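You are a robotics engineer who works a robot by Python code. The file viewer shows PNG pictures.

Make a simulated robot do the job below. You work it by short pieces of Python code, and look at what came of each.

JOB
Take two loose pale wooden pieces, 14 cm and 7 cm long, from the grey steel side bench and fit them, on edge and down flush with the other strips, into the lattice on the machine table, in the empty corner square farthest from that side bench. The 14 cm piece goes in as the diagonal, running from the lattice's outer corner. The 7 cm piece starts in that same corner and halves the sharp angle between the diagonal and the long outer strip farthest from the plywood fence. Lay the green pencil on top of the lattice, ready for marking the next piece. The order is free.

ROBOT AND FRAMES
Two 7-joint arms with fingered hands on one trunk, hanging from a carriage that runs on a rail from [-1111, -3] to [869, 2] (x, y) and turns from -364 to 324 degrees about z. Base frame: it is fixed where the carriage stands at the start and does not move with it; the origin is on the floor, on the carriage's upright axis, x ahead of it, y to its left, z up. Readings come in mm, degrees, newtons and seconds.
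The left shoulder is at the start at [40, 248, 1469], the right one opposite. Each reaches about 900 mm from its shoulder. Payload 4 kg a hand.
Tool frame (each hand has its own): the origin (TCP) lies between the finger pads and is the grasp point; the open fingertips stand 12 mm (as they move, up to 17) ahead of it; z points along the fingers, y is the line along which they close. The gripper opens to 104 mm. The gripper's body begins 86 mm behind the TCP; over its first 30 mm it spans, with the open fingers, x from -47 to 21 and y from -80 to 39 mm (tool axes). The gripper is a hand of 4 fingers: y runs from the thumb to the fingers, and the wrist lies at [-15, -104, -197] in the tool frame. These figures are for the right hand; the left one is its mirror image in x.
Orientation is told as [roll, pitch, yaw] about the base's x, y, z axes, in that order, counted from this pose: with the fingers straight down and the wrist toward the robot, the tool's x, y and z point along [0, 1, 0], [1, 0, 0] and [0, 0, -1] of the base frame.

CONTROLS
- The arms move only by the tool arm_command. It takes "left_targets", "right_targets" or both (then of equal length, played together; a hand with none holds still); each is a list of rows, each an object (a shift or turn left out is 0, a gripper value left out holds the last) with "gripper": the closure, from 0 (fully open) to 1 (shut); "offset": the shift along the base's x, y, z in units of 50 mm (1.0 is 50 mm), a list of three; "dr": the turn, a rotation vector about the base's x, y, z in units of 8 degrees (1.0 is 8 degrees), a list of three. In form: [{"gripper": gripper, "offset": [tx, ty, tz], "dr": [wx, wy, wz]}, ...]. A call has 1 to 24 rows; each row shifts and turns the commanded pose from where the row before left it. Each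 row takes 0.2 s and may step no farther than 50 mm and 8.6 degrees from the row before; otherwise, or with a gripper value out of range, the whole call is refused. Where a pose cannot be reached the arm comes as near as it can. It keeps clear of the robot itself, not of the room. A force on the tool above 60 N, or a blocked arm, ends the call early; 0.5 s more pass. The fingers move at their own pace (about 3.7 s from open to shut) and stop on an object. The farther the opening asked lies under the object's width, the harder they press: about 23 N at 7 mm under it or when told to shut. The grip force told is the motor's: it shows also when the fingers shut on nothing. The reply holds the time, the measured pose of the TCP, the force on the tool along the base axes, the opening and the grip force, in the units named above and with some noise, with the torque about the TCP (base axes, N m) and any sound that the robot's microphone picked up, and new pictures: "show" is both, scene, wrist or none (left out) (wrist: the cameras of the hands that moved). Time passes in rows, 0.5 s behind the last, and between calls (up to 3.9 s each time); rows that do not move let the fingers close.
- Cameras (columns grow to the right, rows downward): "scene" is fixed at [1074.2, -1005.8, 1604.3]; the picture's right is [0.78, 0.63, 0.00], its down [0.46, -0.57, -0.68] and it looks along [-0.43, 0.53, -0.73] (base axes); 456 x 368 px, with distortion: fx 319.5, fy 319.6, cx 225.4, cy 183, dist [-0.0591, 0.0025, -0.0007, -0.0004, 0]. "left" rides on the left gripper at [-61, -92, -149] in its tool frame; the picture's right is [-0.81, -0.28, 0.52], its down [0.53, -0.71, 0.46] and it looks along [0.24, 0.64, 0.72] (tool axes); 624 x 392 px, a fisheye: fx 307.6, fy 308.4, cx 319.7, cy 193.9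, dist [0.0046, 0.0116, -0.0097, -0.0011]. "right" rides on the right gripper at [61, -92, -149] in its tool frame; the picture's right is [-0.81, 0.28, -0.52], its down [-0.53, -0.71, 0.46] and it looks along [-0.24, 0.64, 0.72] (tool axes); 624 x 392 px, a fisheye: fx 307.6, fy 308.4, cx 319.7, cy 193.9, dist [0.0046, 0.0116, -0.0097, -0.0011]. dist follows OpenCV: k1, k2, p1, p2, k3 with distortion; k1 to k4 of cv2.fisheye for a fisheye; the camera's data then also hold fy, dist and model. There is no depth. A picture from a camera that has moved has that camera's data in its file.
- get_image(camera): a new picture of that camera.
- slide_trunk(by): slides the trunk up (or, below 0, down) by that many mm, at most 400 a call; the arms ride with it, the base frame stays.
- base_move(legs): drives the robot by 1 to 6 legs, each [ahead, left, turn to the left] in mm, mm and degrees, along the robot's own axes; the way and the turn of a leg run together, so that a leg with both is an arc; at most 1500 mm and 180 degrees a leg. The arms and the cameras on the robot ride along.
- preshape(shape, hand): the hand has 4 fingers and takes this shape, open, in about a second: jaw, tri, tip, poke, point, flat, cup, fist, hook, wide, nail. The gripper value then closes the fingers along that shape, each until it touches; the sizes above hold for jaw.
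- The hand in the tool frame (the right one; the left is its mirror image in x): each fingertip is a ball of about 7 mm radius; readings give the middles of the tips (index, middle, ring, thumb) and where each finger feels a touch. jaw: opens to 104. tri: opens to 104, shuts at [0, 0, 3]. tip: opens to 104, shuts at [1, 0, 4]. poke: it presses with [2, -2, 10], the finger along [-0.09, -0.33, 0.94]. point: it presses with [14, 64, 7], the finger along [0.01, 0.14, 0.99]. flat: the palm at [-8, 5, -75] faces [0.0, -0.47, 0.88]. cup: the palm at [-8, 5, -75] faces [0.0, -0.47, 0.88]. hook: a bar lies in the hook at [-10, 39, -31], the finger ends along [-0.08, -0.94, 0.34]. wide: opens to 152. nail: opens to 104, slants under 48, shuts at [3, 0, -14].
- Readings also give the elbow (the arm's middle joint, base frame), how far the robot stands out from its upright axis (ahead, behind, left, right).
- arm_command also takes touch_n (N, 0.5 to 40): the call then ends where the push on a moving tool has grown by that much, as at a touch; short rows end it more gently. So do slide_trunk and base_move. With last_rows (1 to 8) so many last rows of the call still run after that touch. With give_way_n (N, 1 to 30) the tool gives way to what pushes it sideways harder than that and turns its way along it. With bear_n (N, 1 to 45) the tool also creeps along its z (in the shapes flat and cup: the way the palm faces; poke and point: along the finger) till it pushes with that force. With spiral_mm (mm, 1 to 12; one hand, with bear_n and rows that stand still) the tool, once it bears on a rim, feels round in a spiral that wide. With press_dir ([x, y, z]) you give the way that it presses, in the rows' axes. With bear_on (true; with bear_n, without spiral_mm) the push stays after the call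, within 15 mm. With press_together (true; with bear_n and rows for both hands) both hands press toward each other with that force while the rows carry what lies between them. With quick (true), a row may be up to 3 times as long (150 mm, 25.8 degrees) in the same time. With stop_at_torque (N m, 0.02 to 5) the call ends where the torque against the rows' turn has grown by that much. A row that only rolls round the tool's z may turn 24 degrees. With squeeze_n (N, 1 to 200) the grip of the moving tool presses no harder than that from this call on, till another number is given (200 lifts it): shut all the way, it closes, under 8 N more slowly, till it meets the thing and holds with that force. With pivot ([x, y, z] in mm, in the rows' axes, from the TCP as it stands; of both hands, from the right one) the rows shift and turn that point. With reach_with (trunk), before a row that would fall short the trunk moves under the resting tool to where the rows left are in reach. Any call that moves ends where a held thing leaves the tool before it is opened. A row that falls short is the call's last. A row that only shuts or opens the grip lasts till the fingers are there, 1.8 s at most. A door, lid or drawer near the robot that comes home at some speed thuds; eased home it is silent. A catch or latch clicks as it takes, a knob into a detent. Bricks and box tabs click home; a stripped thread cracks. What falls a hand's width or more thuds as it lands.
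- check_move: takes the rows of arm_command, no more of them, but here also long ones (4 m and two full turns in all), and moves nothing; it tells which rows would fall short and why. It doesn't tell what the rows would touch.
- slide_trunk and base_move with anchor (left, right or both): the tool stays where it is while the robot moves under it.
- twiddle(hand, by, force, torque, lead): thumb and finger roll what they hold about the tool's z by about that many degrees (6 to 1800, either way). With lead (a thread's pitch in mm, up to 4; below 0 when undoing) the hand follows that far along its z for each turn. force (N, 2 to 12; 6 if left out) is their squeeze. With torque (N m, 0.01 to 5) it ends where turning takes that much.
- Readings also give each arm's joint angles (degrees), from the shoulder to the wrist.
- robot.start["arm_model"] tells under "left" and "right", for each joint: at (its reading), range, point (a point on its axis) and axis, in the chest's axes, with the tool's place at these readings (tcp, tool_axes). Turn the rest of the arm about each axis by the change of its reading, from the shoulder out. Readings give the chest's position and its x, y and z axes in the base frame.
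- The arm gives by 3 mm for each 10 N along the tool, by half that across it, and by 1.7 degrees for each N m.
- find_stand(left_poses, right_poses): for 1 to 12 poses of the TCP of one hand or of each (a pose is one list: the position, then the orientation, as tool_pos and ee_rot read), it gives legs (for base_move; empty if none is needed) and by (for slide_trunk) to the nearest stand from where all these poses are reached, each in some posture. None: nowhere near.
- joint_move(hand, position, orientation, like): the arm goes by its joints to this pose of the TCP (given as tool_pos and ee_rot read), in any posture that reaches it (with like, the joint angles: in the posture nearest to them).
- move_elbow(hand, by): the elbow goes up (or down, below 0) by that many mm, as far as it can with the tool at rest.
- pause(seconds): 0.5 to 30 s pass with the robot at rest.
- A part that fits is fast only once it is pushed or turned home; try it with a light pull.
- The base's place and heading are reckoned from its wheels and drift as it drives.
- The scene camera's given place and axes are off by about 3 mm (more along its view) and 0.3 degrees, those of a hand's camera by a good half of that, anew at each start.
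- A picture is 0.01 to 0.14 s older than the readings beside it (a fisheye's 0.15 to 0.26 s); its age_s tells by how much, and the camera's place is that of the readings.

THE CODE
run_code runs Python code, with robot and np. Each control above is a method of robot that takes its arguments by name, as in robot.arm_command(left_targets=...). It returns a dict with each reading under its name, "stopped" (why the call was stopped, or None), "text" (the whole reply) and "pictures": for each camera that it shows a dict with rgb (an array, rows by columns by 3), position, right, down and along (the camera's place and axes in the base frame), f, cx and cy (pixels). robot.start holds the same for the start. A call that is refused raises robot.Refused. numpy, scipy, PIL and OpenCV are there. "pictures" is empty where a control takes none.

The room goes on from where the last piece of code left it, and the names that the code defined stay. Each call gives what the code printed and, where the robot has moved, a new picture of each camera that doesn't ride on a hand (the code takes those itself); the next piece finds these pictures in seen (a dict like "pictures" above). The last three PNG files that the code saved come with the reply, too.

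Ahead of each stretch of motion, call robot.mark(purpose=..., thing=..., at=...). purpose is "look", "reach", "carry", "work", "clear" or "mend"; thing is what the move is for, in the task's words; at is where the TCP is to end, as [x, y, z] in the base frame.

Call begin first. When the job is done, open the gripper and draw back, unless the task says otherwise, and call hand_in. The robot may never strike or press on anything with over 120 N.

Request:
begin()

```text
The code runs in /workdir/runs/start0.
time_s: 0.0
left_tool_pos: [459.6, -20.0, 1066.2]
left_ee_rot: [0.0, -0.1, 0.1]
left_contact_force: [0.3, -0.8, 0.6]
left_torque: [0.0, -0.01, 0.0]
left_width: 103.5
left_grasp_force: 0.1
left_shape: jaw
left_fingertips: [[-5.9, 59.7, 3.6], [11.5, 59.7, 3.5], [28.3, 59.6, -0.3], [1.0, -58.7, 2.3]]
left_joint angles: [30.2, 16.3, -63.3, 106.9, 1.1, -89.4, 64.5]
left_elbow: [213.0, 315.1, 1201.0]
right_tool_pos: [331.3, -320.7, 1095.8]
right_ee_rot: [0.1, 0.0, 0.0]
right_contact_force: [-0.1, 0.0, 0.6]
right_torque: [-0.01, 0.01, 0.03]
right_width: 103.7
right_grasp_force: 0.1
right_shape: jaw
right_fingertips: [[6.2, 57.7, 3.8], [-11.3, 58.9, 3.7], [-27.6, 59.0, 0.6], [-0.4, -58.6, 2.2]]
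right_joint angles: [-8.2, 100.6, -37.4, 143.8, 9.4, -46.7, 92.0]
right_elbow: [68.1, -568.1, 1507.1]
trunk travel left (down, up): [-591.0, 172.0]
robot x, y, heading: [1.4, -0.9, 0.1]
stands out: [535.0, 94.0, 381.0, 646.0]
chest position: [-0.3, 0.4, 1469.2]
chest axes: [[1.0, 0.0, 0.0], [0.0, 1.0, 0.0], [0.0, 0.0, 1.0]]
at 0 s; pictures: scene
```

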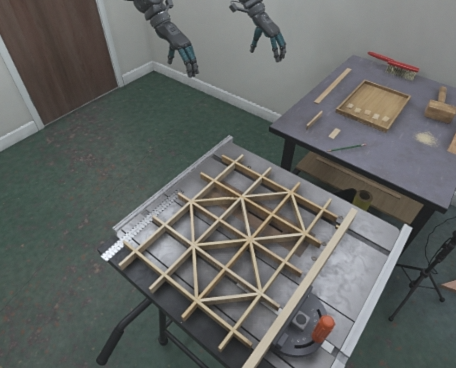

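```python
from PIL import Image
import cv2, json
print(robot.start.keys())
print(robot.start['arm_model'])
def save(im,name,s=1):
    I=Image.fromarray(im)
    if s!=1: I=I.resize((int(I.width*s),int(I.height*s)),Image.LANCZOS)
    I.save(name)
P={}
for c in ['scene','left','right']:
    r=robot.get_image(camera=c)
    P[c]=r['pictures'][c]
    print({k:v for k,v in P[c].items() if k!='rgb'})
save(P['scene']['rgb'],'scene.png',3)
save(P['left']['rgb'],'left.png',2)
save(P['right']['rgb'],'right.png',2)
```

```text
dict_keys(['stopped', 'text', 'time_s', 'left_tool_pos', 'left_ee_rot', 'left_contact_force', 'left_torque', 'left_width', 'left_grasp_force', 'left_shape', 'left_fingertips', 'left_joint angles', 'left_elbow', 'right_tool_pos', 'right_ee_rot', 'right_contact_force', 'right_torque', 'right_width', 'right_grasp_force', 'right_shape', 'right_fingertips', 'right_joint angles', 'right_elbow', 'trunk travel left (down, up)', 'robot x, y, heading', 'stands out', 'chest position', 'chest axes', 'pictures', 'arm_model'])
{'left': {'at': [30.25, 16.27, -63.33, 106.92, 1.14, -89.39, 64.46], 'range': [[-66.0, 170.0], [-23.0, 147.0], [-147.0, 147.0], [2.0, 144.0], [-164.0, 164.0], [-115.0, 115.0], [-172.0, 172.0]], 'point': [[40.0, 176.5, 0.0], [40.0, 248.3, 0.0], [87.1, 275.5, -80.7], [212.7, 312.8, -268.8], [271.0, 211.9, -264.9], [354.9, -3.8, -204.9], [387.9, -3.8, -248.9]], 'axis': [[0.0, -1.0, 0.0], [0.8638, 0.0, 0.5038], [-0.4836, -0.2802, 0.8292], [-0.7086, -0.4308, -0.5588], [-0.3508, 0.9023, -0.2507], [-0.7207, -0.4311, -0.5429], [-0.6016, -0.0002, 0.7988]], 'slides': [False, False, False, False, False, False, False], 'tcp': [459.3, -18.8, -402.2], 'tool_axes': [[-0.0001, 1.0, 0.0002], [1.0, 0.0001, -0.0002], [-0.0002, 0.0002, -1.0]]}, 'right': {'at': [-8.23, 100.57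, -37.43, 143.81, 9.37, -46.69, 91.98], 'range': [[-66.0, 170.0], [-23.0, 147.0], [-147.0, 147.0], [2.0, 144.0], [-164.0, 164.0], [-115.0, 115.0], [-172.0, 172.0]], 'point': [[40.0, -176.5, 0.0], [40.0, -248.3, 0.0], [42.6, -344.0, 17.7], [70.1, -570.7, 37.3], [132.1, -509.5, -40.3], [225.8, -335.6, -174.8], [258.9, -335.5, -218.7]], 'axis': [[0.0, -1.0, 0.0], [-0.9897, 0.0, 0.1432], [0.0263, -0.983, 0.1816], [0.7133, 0.1457, 0.6855], [0.3923, 0.7275, -0.5629], [0.7984, 0.0346, 0.6012], [0.6015, 0.0005, -0.7989]], 'slides': [False, False, False, False, False, False, False], 'tcp': [330.2, -320.4, -372.1], 'tool_axes': [[-0.0003, 1.0, 0.0004], [1.0, 0.0003, -0.0004], [-0.0004, 0.0004, -1.0]]}}
{'position': array([ 1074.2, -1005.8,  1604.3]), 'right': array([0.7759, 0.6308, 0.    ]), 'down': array([ 0.4597, -0.5655, -0.6847]), 'along': array([-0.432 ,  0.5313, -0.7288]), 'f': 319.5, 'cx': 225.4, 'cy': 183.0, 'fy': 319.6, 'dist': array([-0.0591,  0.0025, -0.0007, -0.0004,  0.    ]), 'model': 'radial', 'age_s': 0.05}
{'position': array([ 367.3,  -79.9, 1216.3]), 'right': array([-0.2759, -0.8104, -0.5168]), 'down': array([-0.7136,  0.5329, -0.4546]), 'along': array([ 0.6439,  0.2433, -0.7254]), 'f': 307.6, 'cx': 319.7, 'cy': 193.9, 'fy': 308.4, 'dist': array([ 0.0046,  0.0116, -0.0097, -0.0011]), 'model': 'fisheye', 'age_s': 0.249}
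{'position': array([ 237.7, -258.6, 1247.3]), 'right': array([ 0.2749, -0.8108,  0.5167]), 'down': array([-0.7137, -0.5322, -0.4554]), 'along': array([ 0.6443, -0.2436, -0.725 ]), 'f': 307.6, 'cx': 319.7, 'cy': 193.9, 'fy': 308.4, 'dist': array([ 0.0046,  0.0116, -0.0097, -0.0011]), 'model': 'fisheye', 'age_s': 0.211}
at 0 s; pictures: scene.png, left.png, right.png
```

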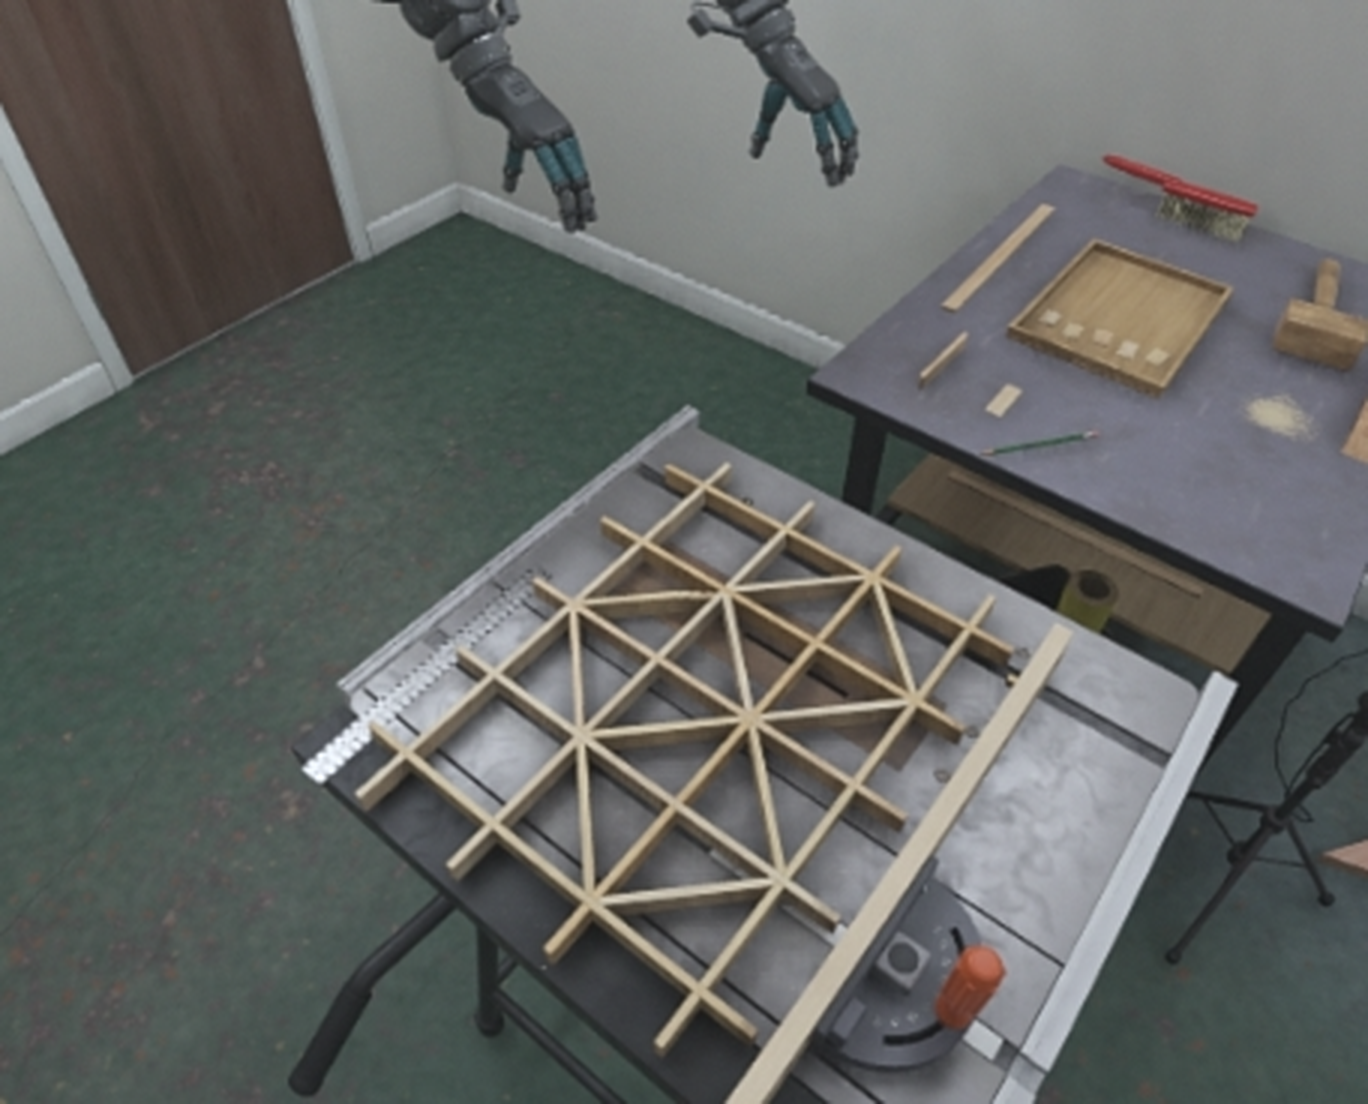

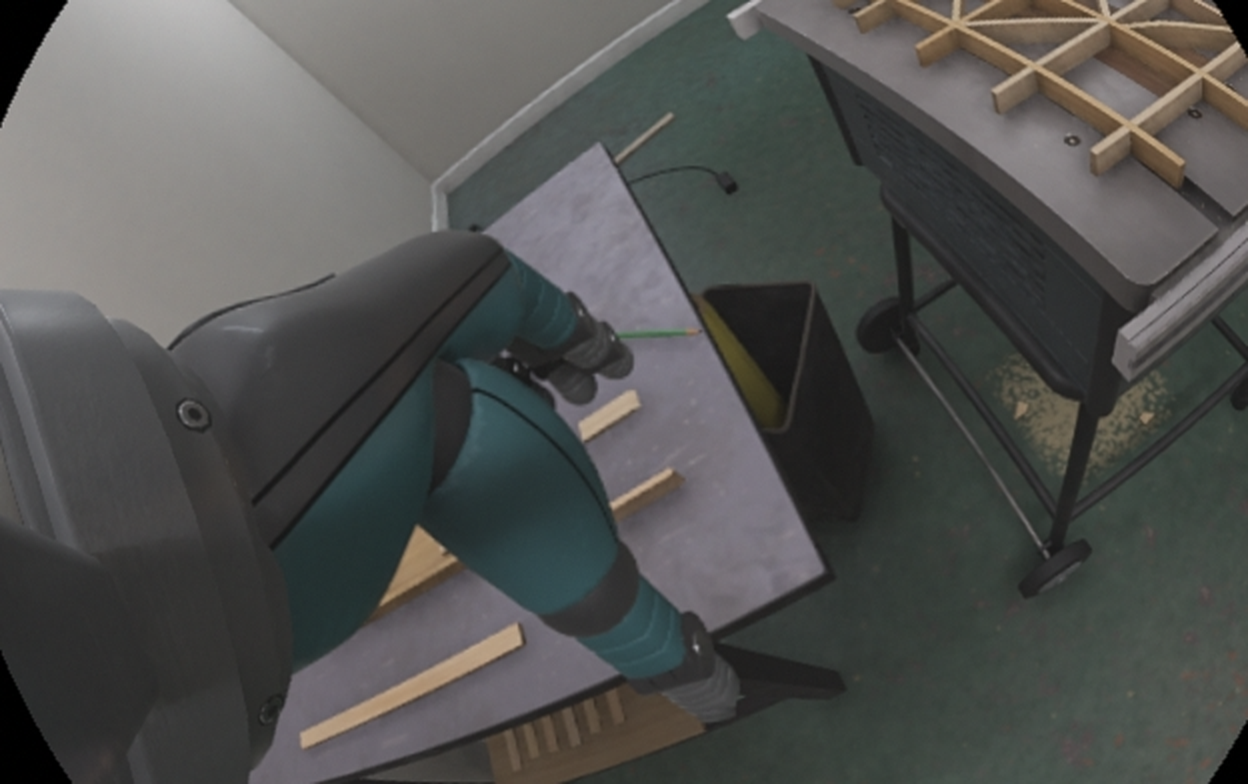

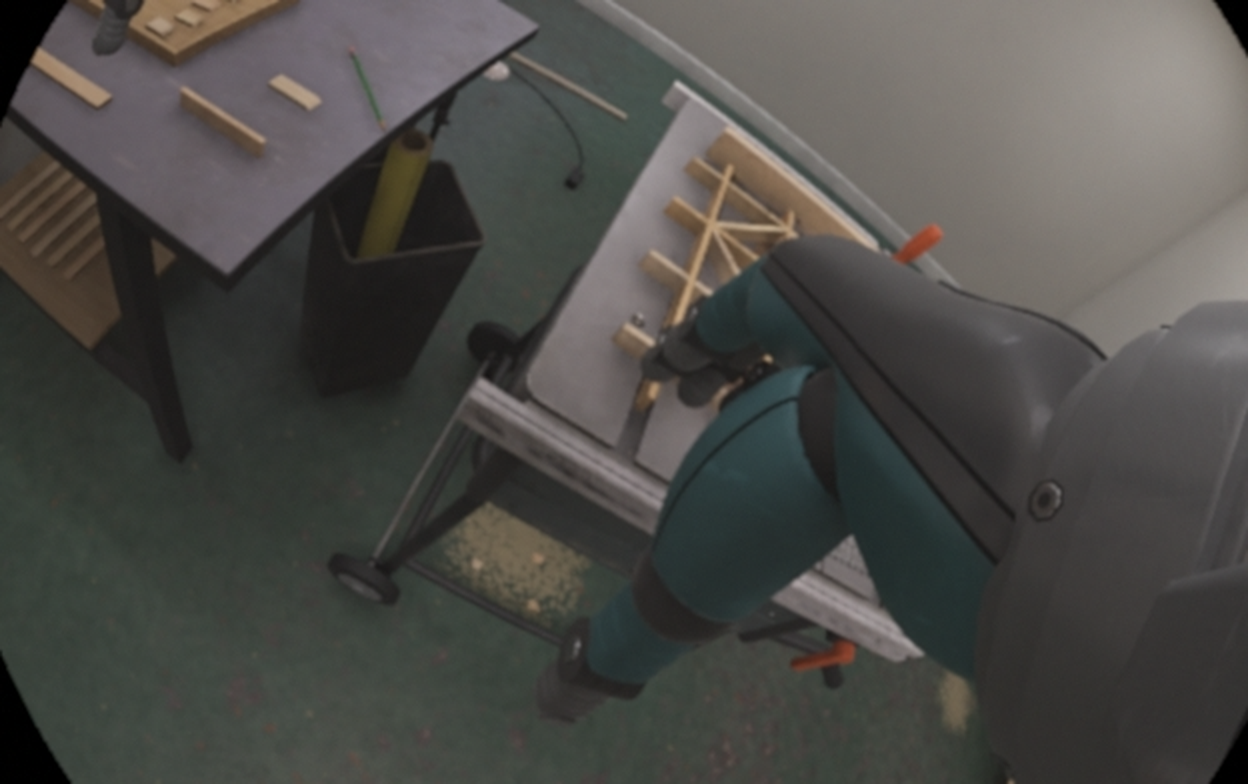

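```python
def Kof(p): return np.array([[p['f'],0,p['cx']],[0,p['fy'],p['cy']],[0,0,1.]])
def Rof(p): return np.array([p['right'],p['down'],p['along']],float)
def ray(p,uv):
    uv=np.array(uv,float).reshape(-1,1,2)
    if p['model']=='fisheye': n=cv2.fisheye.undistortPoints(uv,Kof(p),np.array(p['dist'],float))
    else: n=cv2.undistortPoints(uv,Kof(p),np.array(p['dist'],float))
    n=n.reshape(-1,2); d=np.c_[n,np.ones(len(n))]@Rof(p)
    d/=np.linalg.norm(d,axis=1)[:,None]
    return d
def proj(p,X):
    X=np.array(X,float).reshape(-1,3); c=(X-p['position'])@Rof(p).T
    if p['model']=='fisheye':
        r=np.hypot(c[:,0],c[:,1]); th=np.arctan2(r,c[:,2]); k=p['dist']
        td=th*(1+k[0]*th**2+k[1]*th**4+k[2]*th**6+k[3]*th**8)
        return np.c_[p['f']*td*c[:,0]/np.maximum(r,1e-9)+p['cx'],p['fy']*td*c[:,1]/np.maximum(r,1e-9)+p['cy']]
    return cv2.projectPoints(c.reshape(-1,1,3),np.zeros(3),np.zeros(3),Kof(p),np.array(p['dist'],float))[0].reshape(-1,2)
def onz(p,uv,z):
    d=ray(p,uv); t=(z-p['position'][2])/d[:,2]; return p['position']+d*t[:,None]
def tri(obs):
    A=np.zeros((3,3));b=np.zeros(3)
    for p,uv in obs:
        d=ray(p,uv)[0]; M=np.eye(3)-np.outer(d,d); A+=M;b+=M@p['position']
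    X=np.linalg.solve(A,b)
    return X,[np.round(proj(p,X)[0]-uv,1) for p,uv in obs]
def grab(c,n=6):
    ims=[robot.get_image(camera=c)['pictures'][c] for i in range(n)]
    p=dict(ims[-1]); p['rgb']=np.mean([i['rgb'].astype(float) for i in ims],0).round().astype(np.uint8)
    for k in ['position','right','down','along']: p[k]=np.mean([i[k] for i in ims],0)
    return p
from PIL import ImageDraw
def crop(p,box,s,name,pts=None,grid=10,gain=1.0,lines=None):
    x0,y0,x1,y1=box
    a=np.clip(p['rgb'].astype(float)*gain,0,255).astype(np.uint8)
    I=Image.fromarray(a).crop(box).resize(((x1-x0)*s,(y1-y0)*s),Image.BICUBIC)
    D=ImageDraw.Draw(I)
    T=lambda u,v:((u-x0+.5)*s,(v-y0+.5)*s)
    if grid:
        for u in range((x0//grid+1)*grid,x1,grid):
            x=T(u,0)[0]; D.line([x,0,x,8],fill='yellow'); D.text((x-8,9),str(u),fill='yellow')
        for v in range((y0//grid+1)*grid,y1,grid):
            y=T(0,v)[1]; D.line([0,y,8,y],fill='yellow'); D.text((10,y-5),str(v),fill='yellow')
    if pts is not None:
        for u,v in pts:
            x,y=T(u,v); D.ellipse([x-2,y-2,x+2,y+2],outline='red')
    if lines is not None:
        for L in lines:
            D.line([T(u,v) for u,v in L],fill='red')
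    I.save(name)
S0=grab('scene',10);L0=grab('left');R0=grab('right')
crop(S0,(290,90,380,170),12,'a.png')
crop(S0,(100,140,370,365),5,'b.png')
crop(R0,(70,10,220,100),8,'c.png')
```

```text
at 0 s; pictures: a.png, b.png, c.png
```

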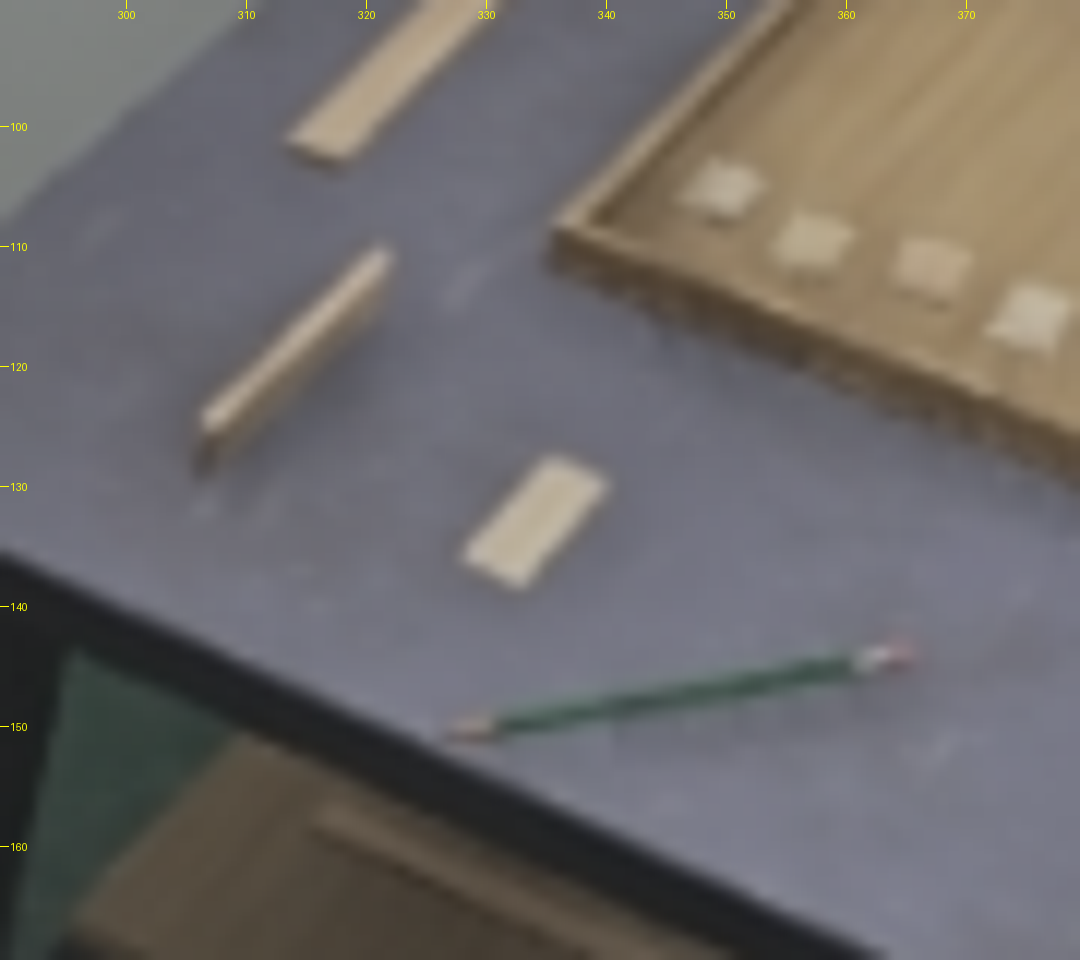

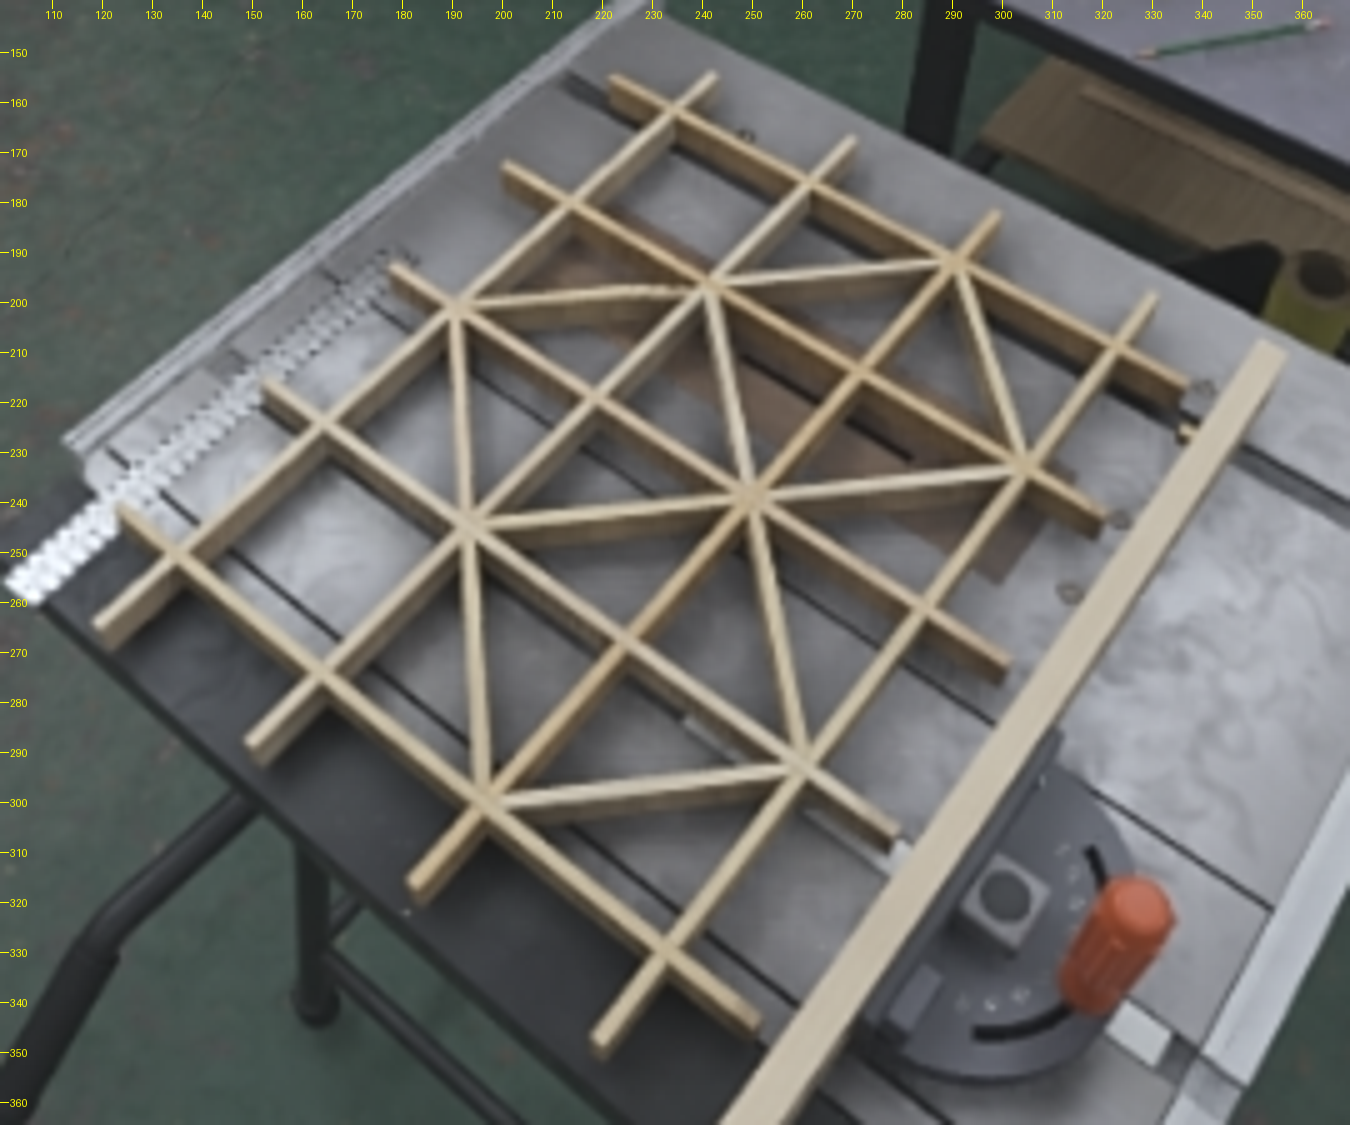

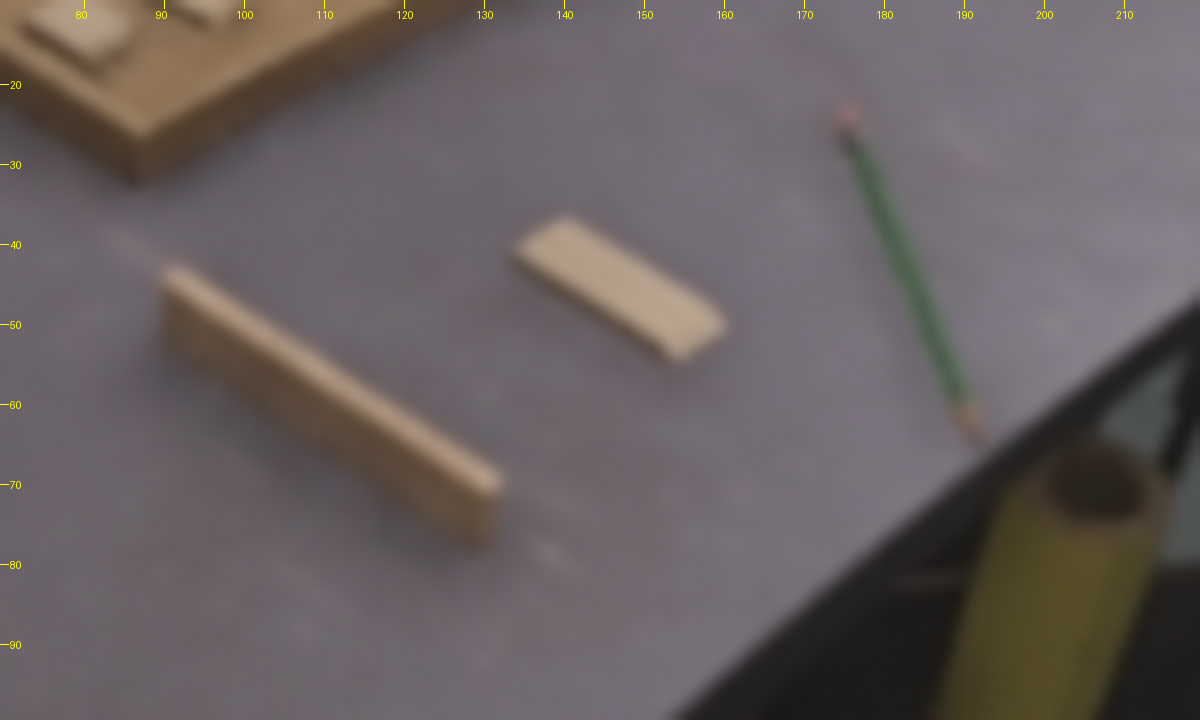

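```python
crop(L0,(270,145,380,275),9,'a.png')
crop(L0,(400,0,624,120),6,'b.png')
crop(R0,(290,50,420,220),7,'c.png')
```

```text
at 0 s; pictures: a.png, b.png, c.png
```

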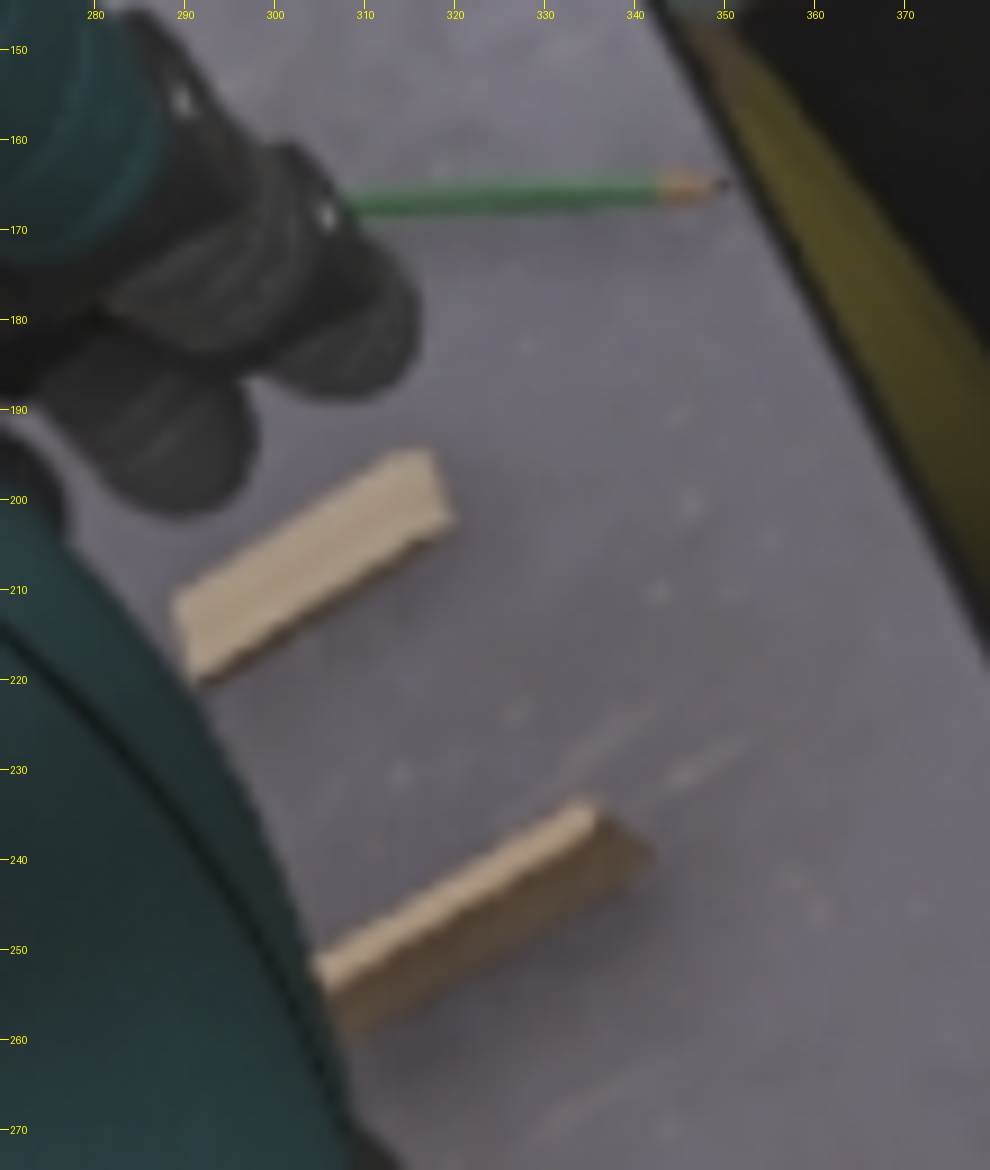

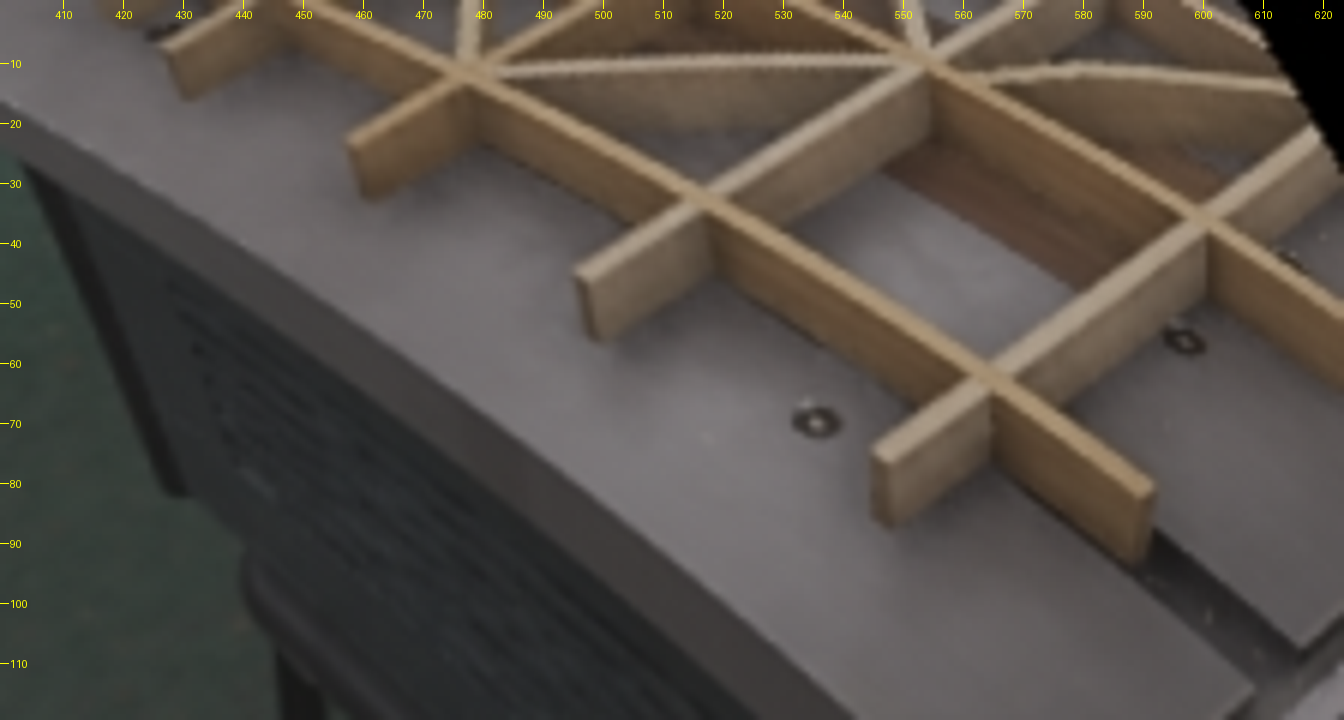

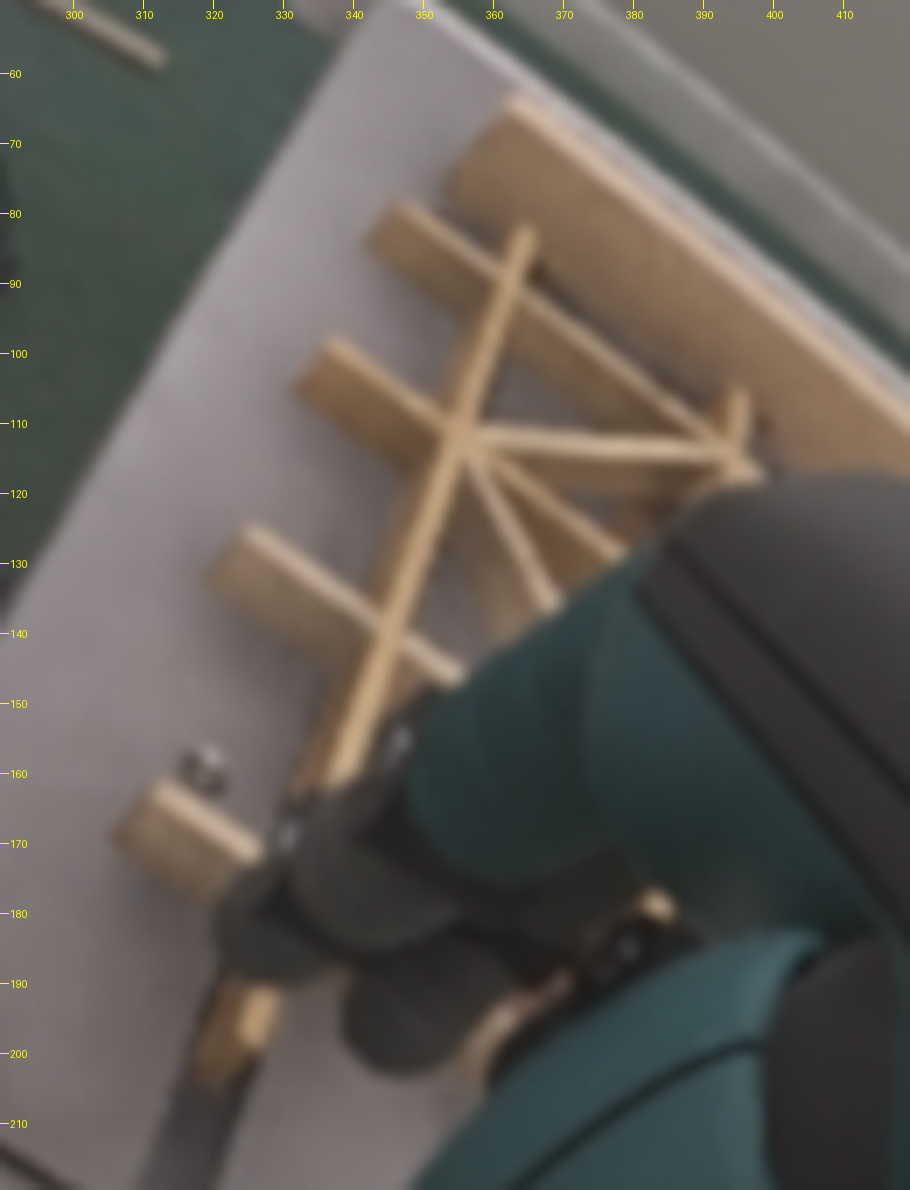

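```python
np.set_printoptions(precision=1,suppress=True,linewidth=160)
T={
'n00':[(S0,(234.5,161.3)),(L0,(564,62))],
'n10':[(S0,(261.5,176)),(L0,(516.5,32.5)),(R0,(345,140))],
'n20':[(S0,(290.5,191.7)),(L0,(477,11.5)),(R0,(355,112))],
'n01':[(S0,(213.8,180)),(L0,(600.5,35.5))],
'n11':[(S0,(241.2,196.2)),(L0,(553.5,9.5))],
'n31':[(S0,(304.5,233)),(R0,(393,114.5))],
'n30':[(S0,(323,208.8)),(R0,(362.5,89.5))],
'e0':[(S0,(242.5,154.3)),(L0,(546,75)),(R0,(312,162.5))],
'e1':[(S0,(270,167.4)),(L0,(496.3,45)),(R0,(325,125.5))],
'Lnear_top':[(S0,(306.8,124.7)),(L0,(335.7,234.2)),(R0,(132,70.5))],
'Lnear_bot':[(S0,(306,129)),(L0,(342,239.5)),(R0,(130,78))],
'Lfar_top':[(S0,(321.8,110.3)),(R0,(90,43))],
'S_a':[(S0,(327.7,136)),(L0,(320,202)),(R0,(154.5,54.7))],
'S_b':[(S0,(333,138.7)),(L0,(316.8,194.3)),(R0,(160.7,50))],
'S_c':[(S0,(340.3,129.6)),(L0,(288.5,211.3)),(R0,(140.3,36.3))],
'S_d':[(S0,(335.3,127.2)),(L0,(290.8,220.2)),(R0,(133.5,40.8))],
'ptip':[(S0,(325.7,151)),(L0,(350.5,165)),(R0,(192,65))],
'pgreen0':[(S0,(330.7,150)),(L0,(343,165.5)),(R0,(189.7,59.7))],
'pend':[(S0,(366,143.7)),(R0,(175,22.5))],
'benchcorner':[(S0,(269,126)),(L0,(413,286)),(R0,(113.5,137.5))],
}
for k,o in T.items(): print(k,*tri(o))
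```

```text
n00 [ 611.4 -389.1  888.4] [array([ 0., -0.]), array([0., 0.])]
n10 [ 717.2 -388.7  886.3] [array([-0.5,  0.2]), array([0. , 0.6]), array([ 0.3, -1. ])]
n20 [ 823.2 -388.3  886.7] [array([-0.4,  0.2]), array([-0.1,  0.5]), array([ 0.3, -0.7])]
n01 [ 612.8 -496.4  887.6] [array([-0.2, -0. ]), array([-0.4, -0. ])]
n11 [ 719.  -495.3  887. ] [array([-0.1, -0. ]), array([-0.2, -0. ])]
n31 [ 930.7 -489.9  883.8] [array([-0.1,  0. ]), array([-0. , -0.1])]
n30 [ 931.1 -385.8  886.7] [array([-0.4,  0.2]), array([-0.1, -0.4])]
e0 [ 610.2 -345.7  887.4] [array([-0.3,  0.2]), array([0.5, 0.7]), array([ 0.1, -1.3])]
e1 [ 716.8 -339.4  886.7] [array([-0.3,  0.2]), array([0.1, 0.6]), array([ 0.3, -0.9])]
Lnear_top [646.6  62.5 791.4] [array([-0.6,  0.6]), array([-0.2,  0.6]), array([ 0.2, -1.6])]
Lnear_bot [646.2  64.2 768. ] [array([-0.7,  0.5]), array([-0.8,  0.6]), array([ 0.5, -1.2])]
Lfar_top [646.1 202.3 790.5] [array([-0.5,  0.6]), array([-0.2, -1.4])]
S_a [742.7  75.7 771.6] [array([-0.6,  0.5]), array([-0.2,  0.7]), array([ 0.5, -1.3])]
S_b [767.2  77.1 769.8] [array([-0.5,  0.4]), array([-0.5,  0.2]), array([ 0.3, -0.7])]
S_c [766.2 146.5 774.8] [array([-0.5,  0.5]), array([-0.4,  0.4]), array([ 0.4, -1. ])]
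S_d [742.1 146.8 774.7] [array([-0.7,  0.7]), array([-0.3,  0.6]), array([ 0.4, -1.6])]
ptip [779.9 -12.1 771. ] [array([-0.1,  0.1]), array([0.2, 0.6]), array([ 0.4, -0.6])]
pgreen0 [792.    3.6 770.9] [array([-0.6,  0.4]), array([-0.8,  0.5]), array([ 0.6, -0.6])]
pend [888.7 132.4 771.3] [array([-0.5,  0.5]), array([-0.1, -0.9])]
benchcorner [509.5 -14.1 764.8] [array([-0.4,  0.4]), array([0.2, 0.4]), array([-0.1, -1.5])]
at 0 s; pictures: none, as the robot has not moved
```

```python
def rect(p,z,xr,yr,s,name=None,grid=20,lines=None,gain=1.0):
    # picture: columns = x, rows = -y
    xs=np.arange(xr[0],xr[1],1/s); ys=np.arange(yr[1],yr[0],-1/s)
    X,Y=np.meshgrid(xs,ys); uv=proj(p,np.c_[X.ravel(),Y.ravel(),np.full(X.size,z)]).astype(np.float32)
    im=cv2.remap(p['rgb'],uv[:,0].reshape(X.shape),uv[:,1].reshape(X.shape),cv2.INTER_CUBIC)
    I=Image.fromarray(np.clip(im*float(gain),0,255).astype(np.uint8));D=ImageDraw.Draw(I)
    T=lambda x,y:((x-xr[0])*s,(yr[1]-y)*s)
    for x in range(int(np.ceil(xr[0]/grid)*grid),int(xr[1]),grid):
        u=T(x,0)[0];D.line([u,0,u,8],fill='yellow');D.text((u-8,9),str(x),fill='yellow')
    for y in range(int(np.ceil(yr[0]/grid)*grid),int(yr[1]),grid):
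        v=T(0,y)[1];D.line([0,v,8,v],fill='yellow');D.text((10,v-5),str(y),fill='yellow')
    if lines:
        for L in lines: D.line([T(a[0],a[1]) for a in L],fill='red')
    if name:I.save(name)
    return I
rect(S0,887,(520,1060),(-900,-320),2,'a.png')
rect(S0,887,(550,780),(-880,-660),5,'b.png',10)
rect(R0,771,(600,920),(-40,240),4,'c.png')
```

```text
at 0 s; pictures: a.png, b.png, c.png
```

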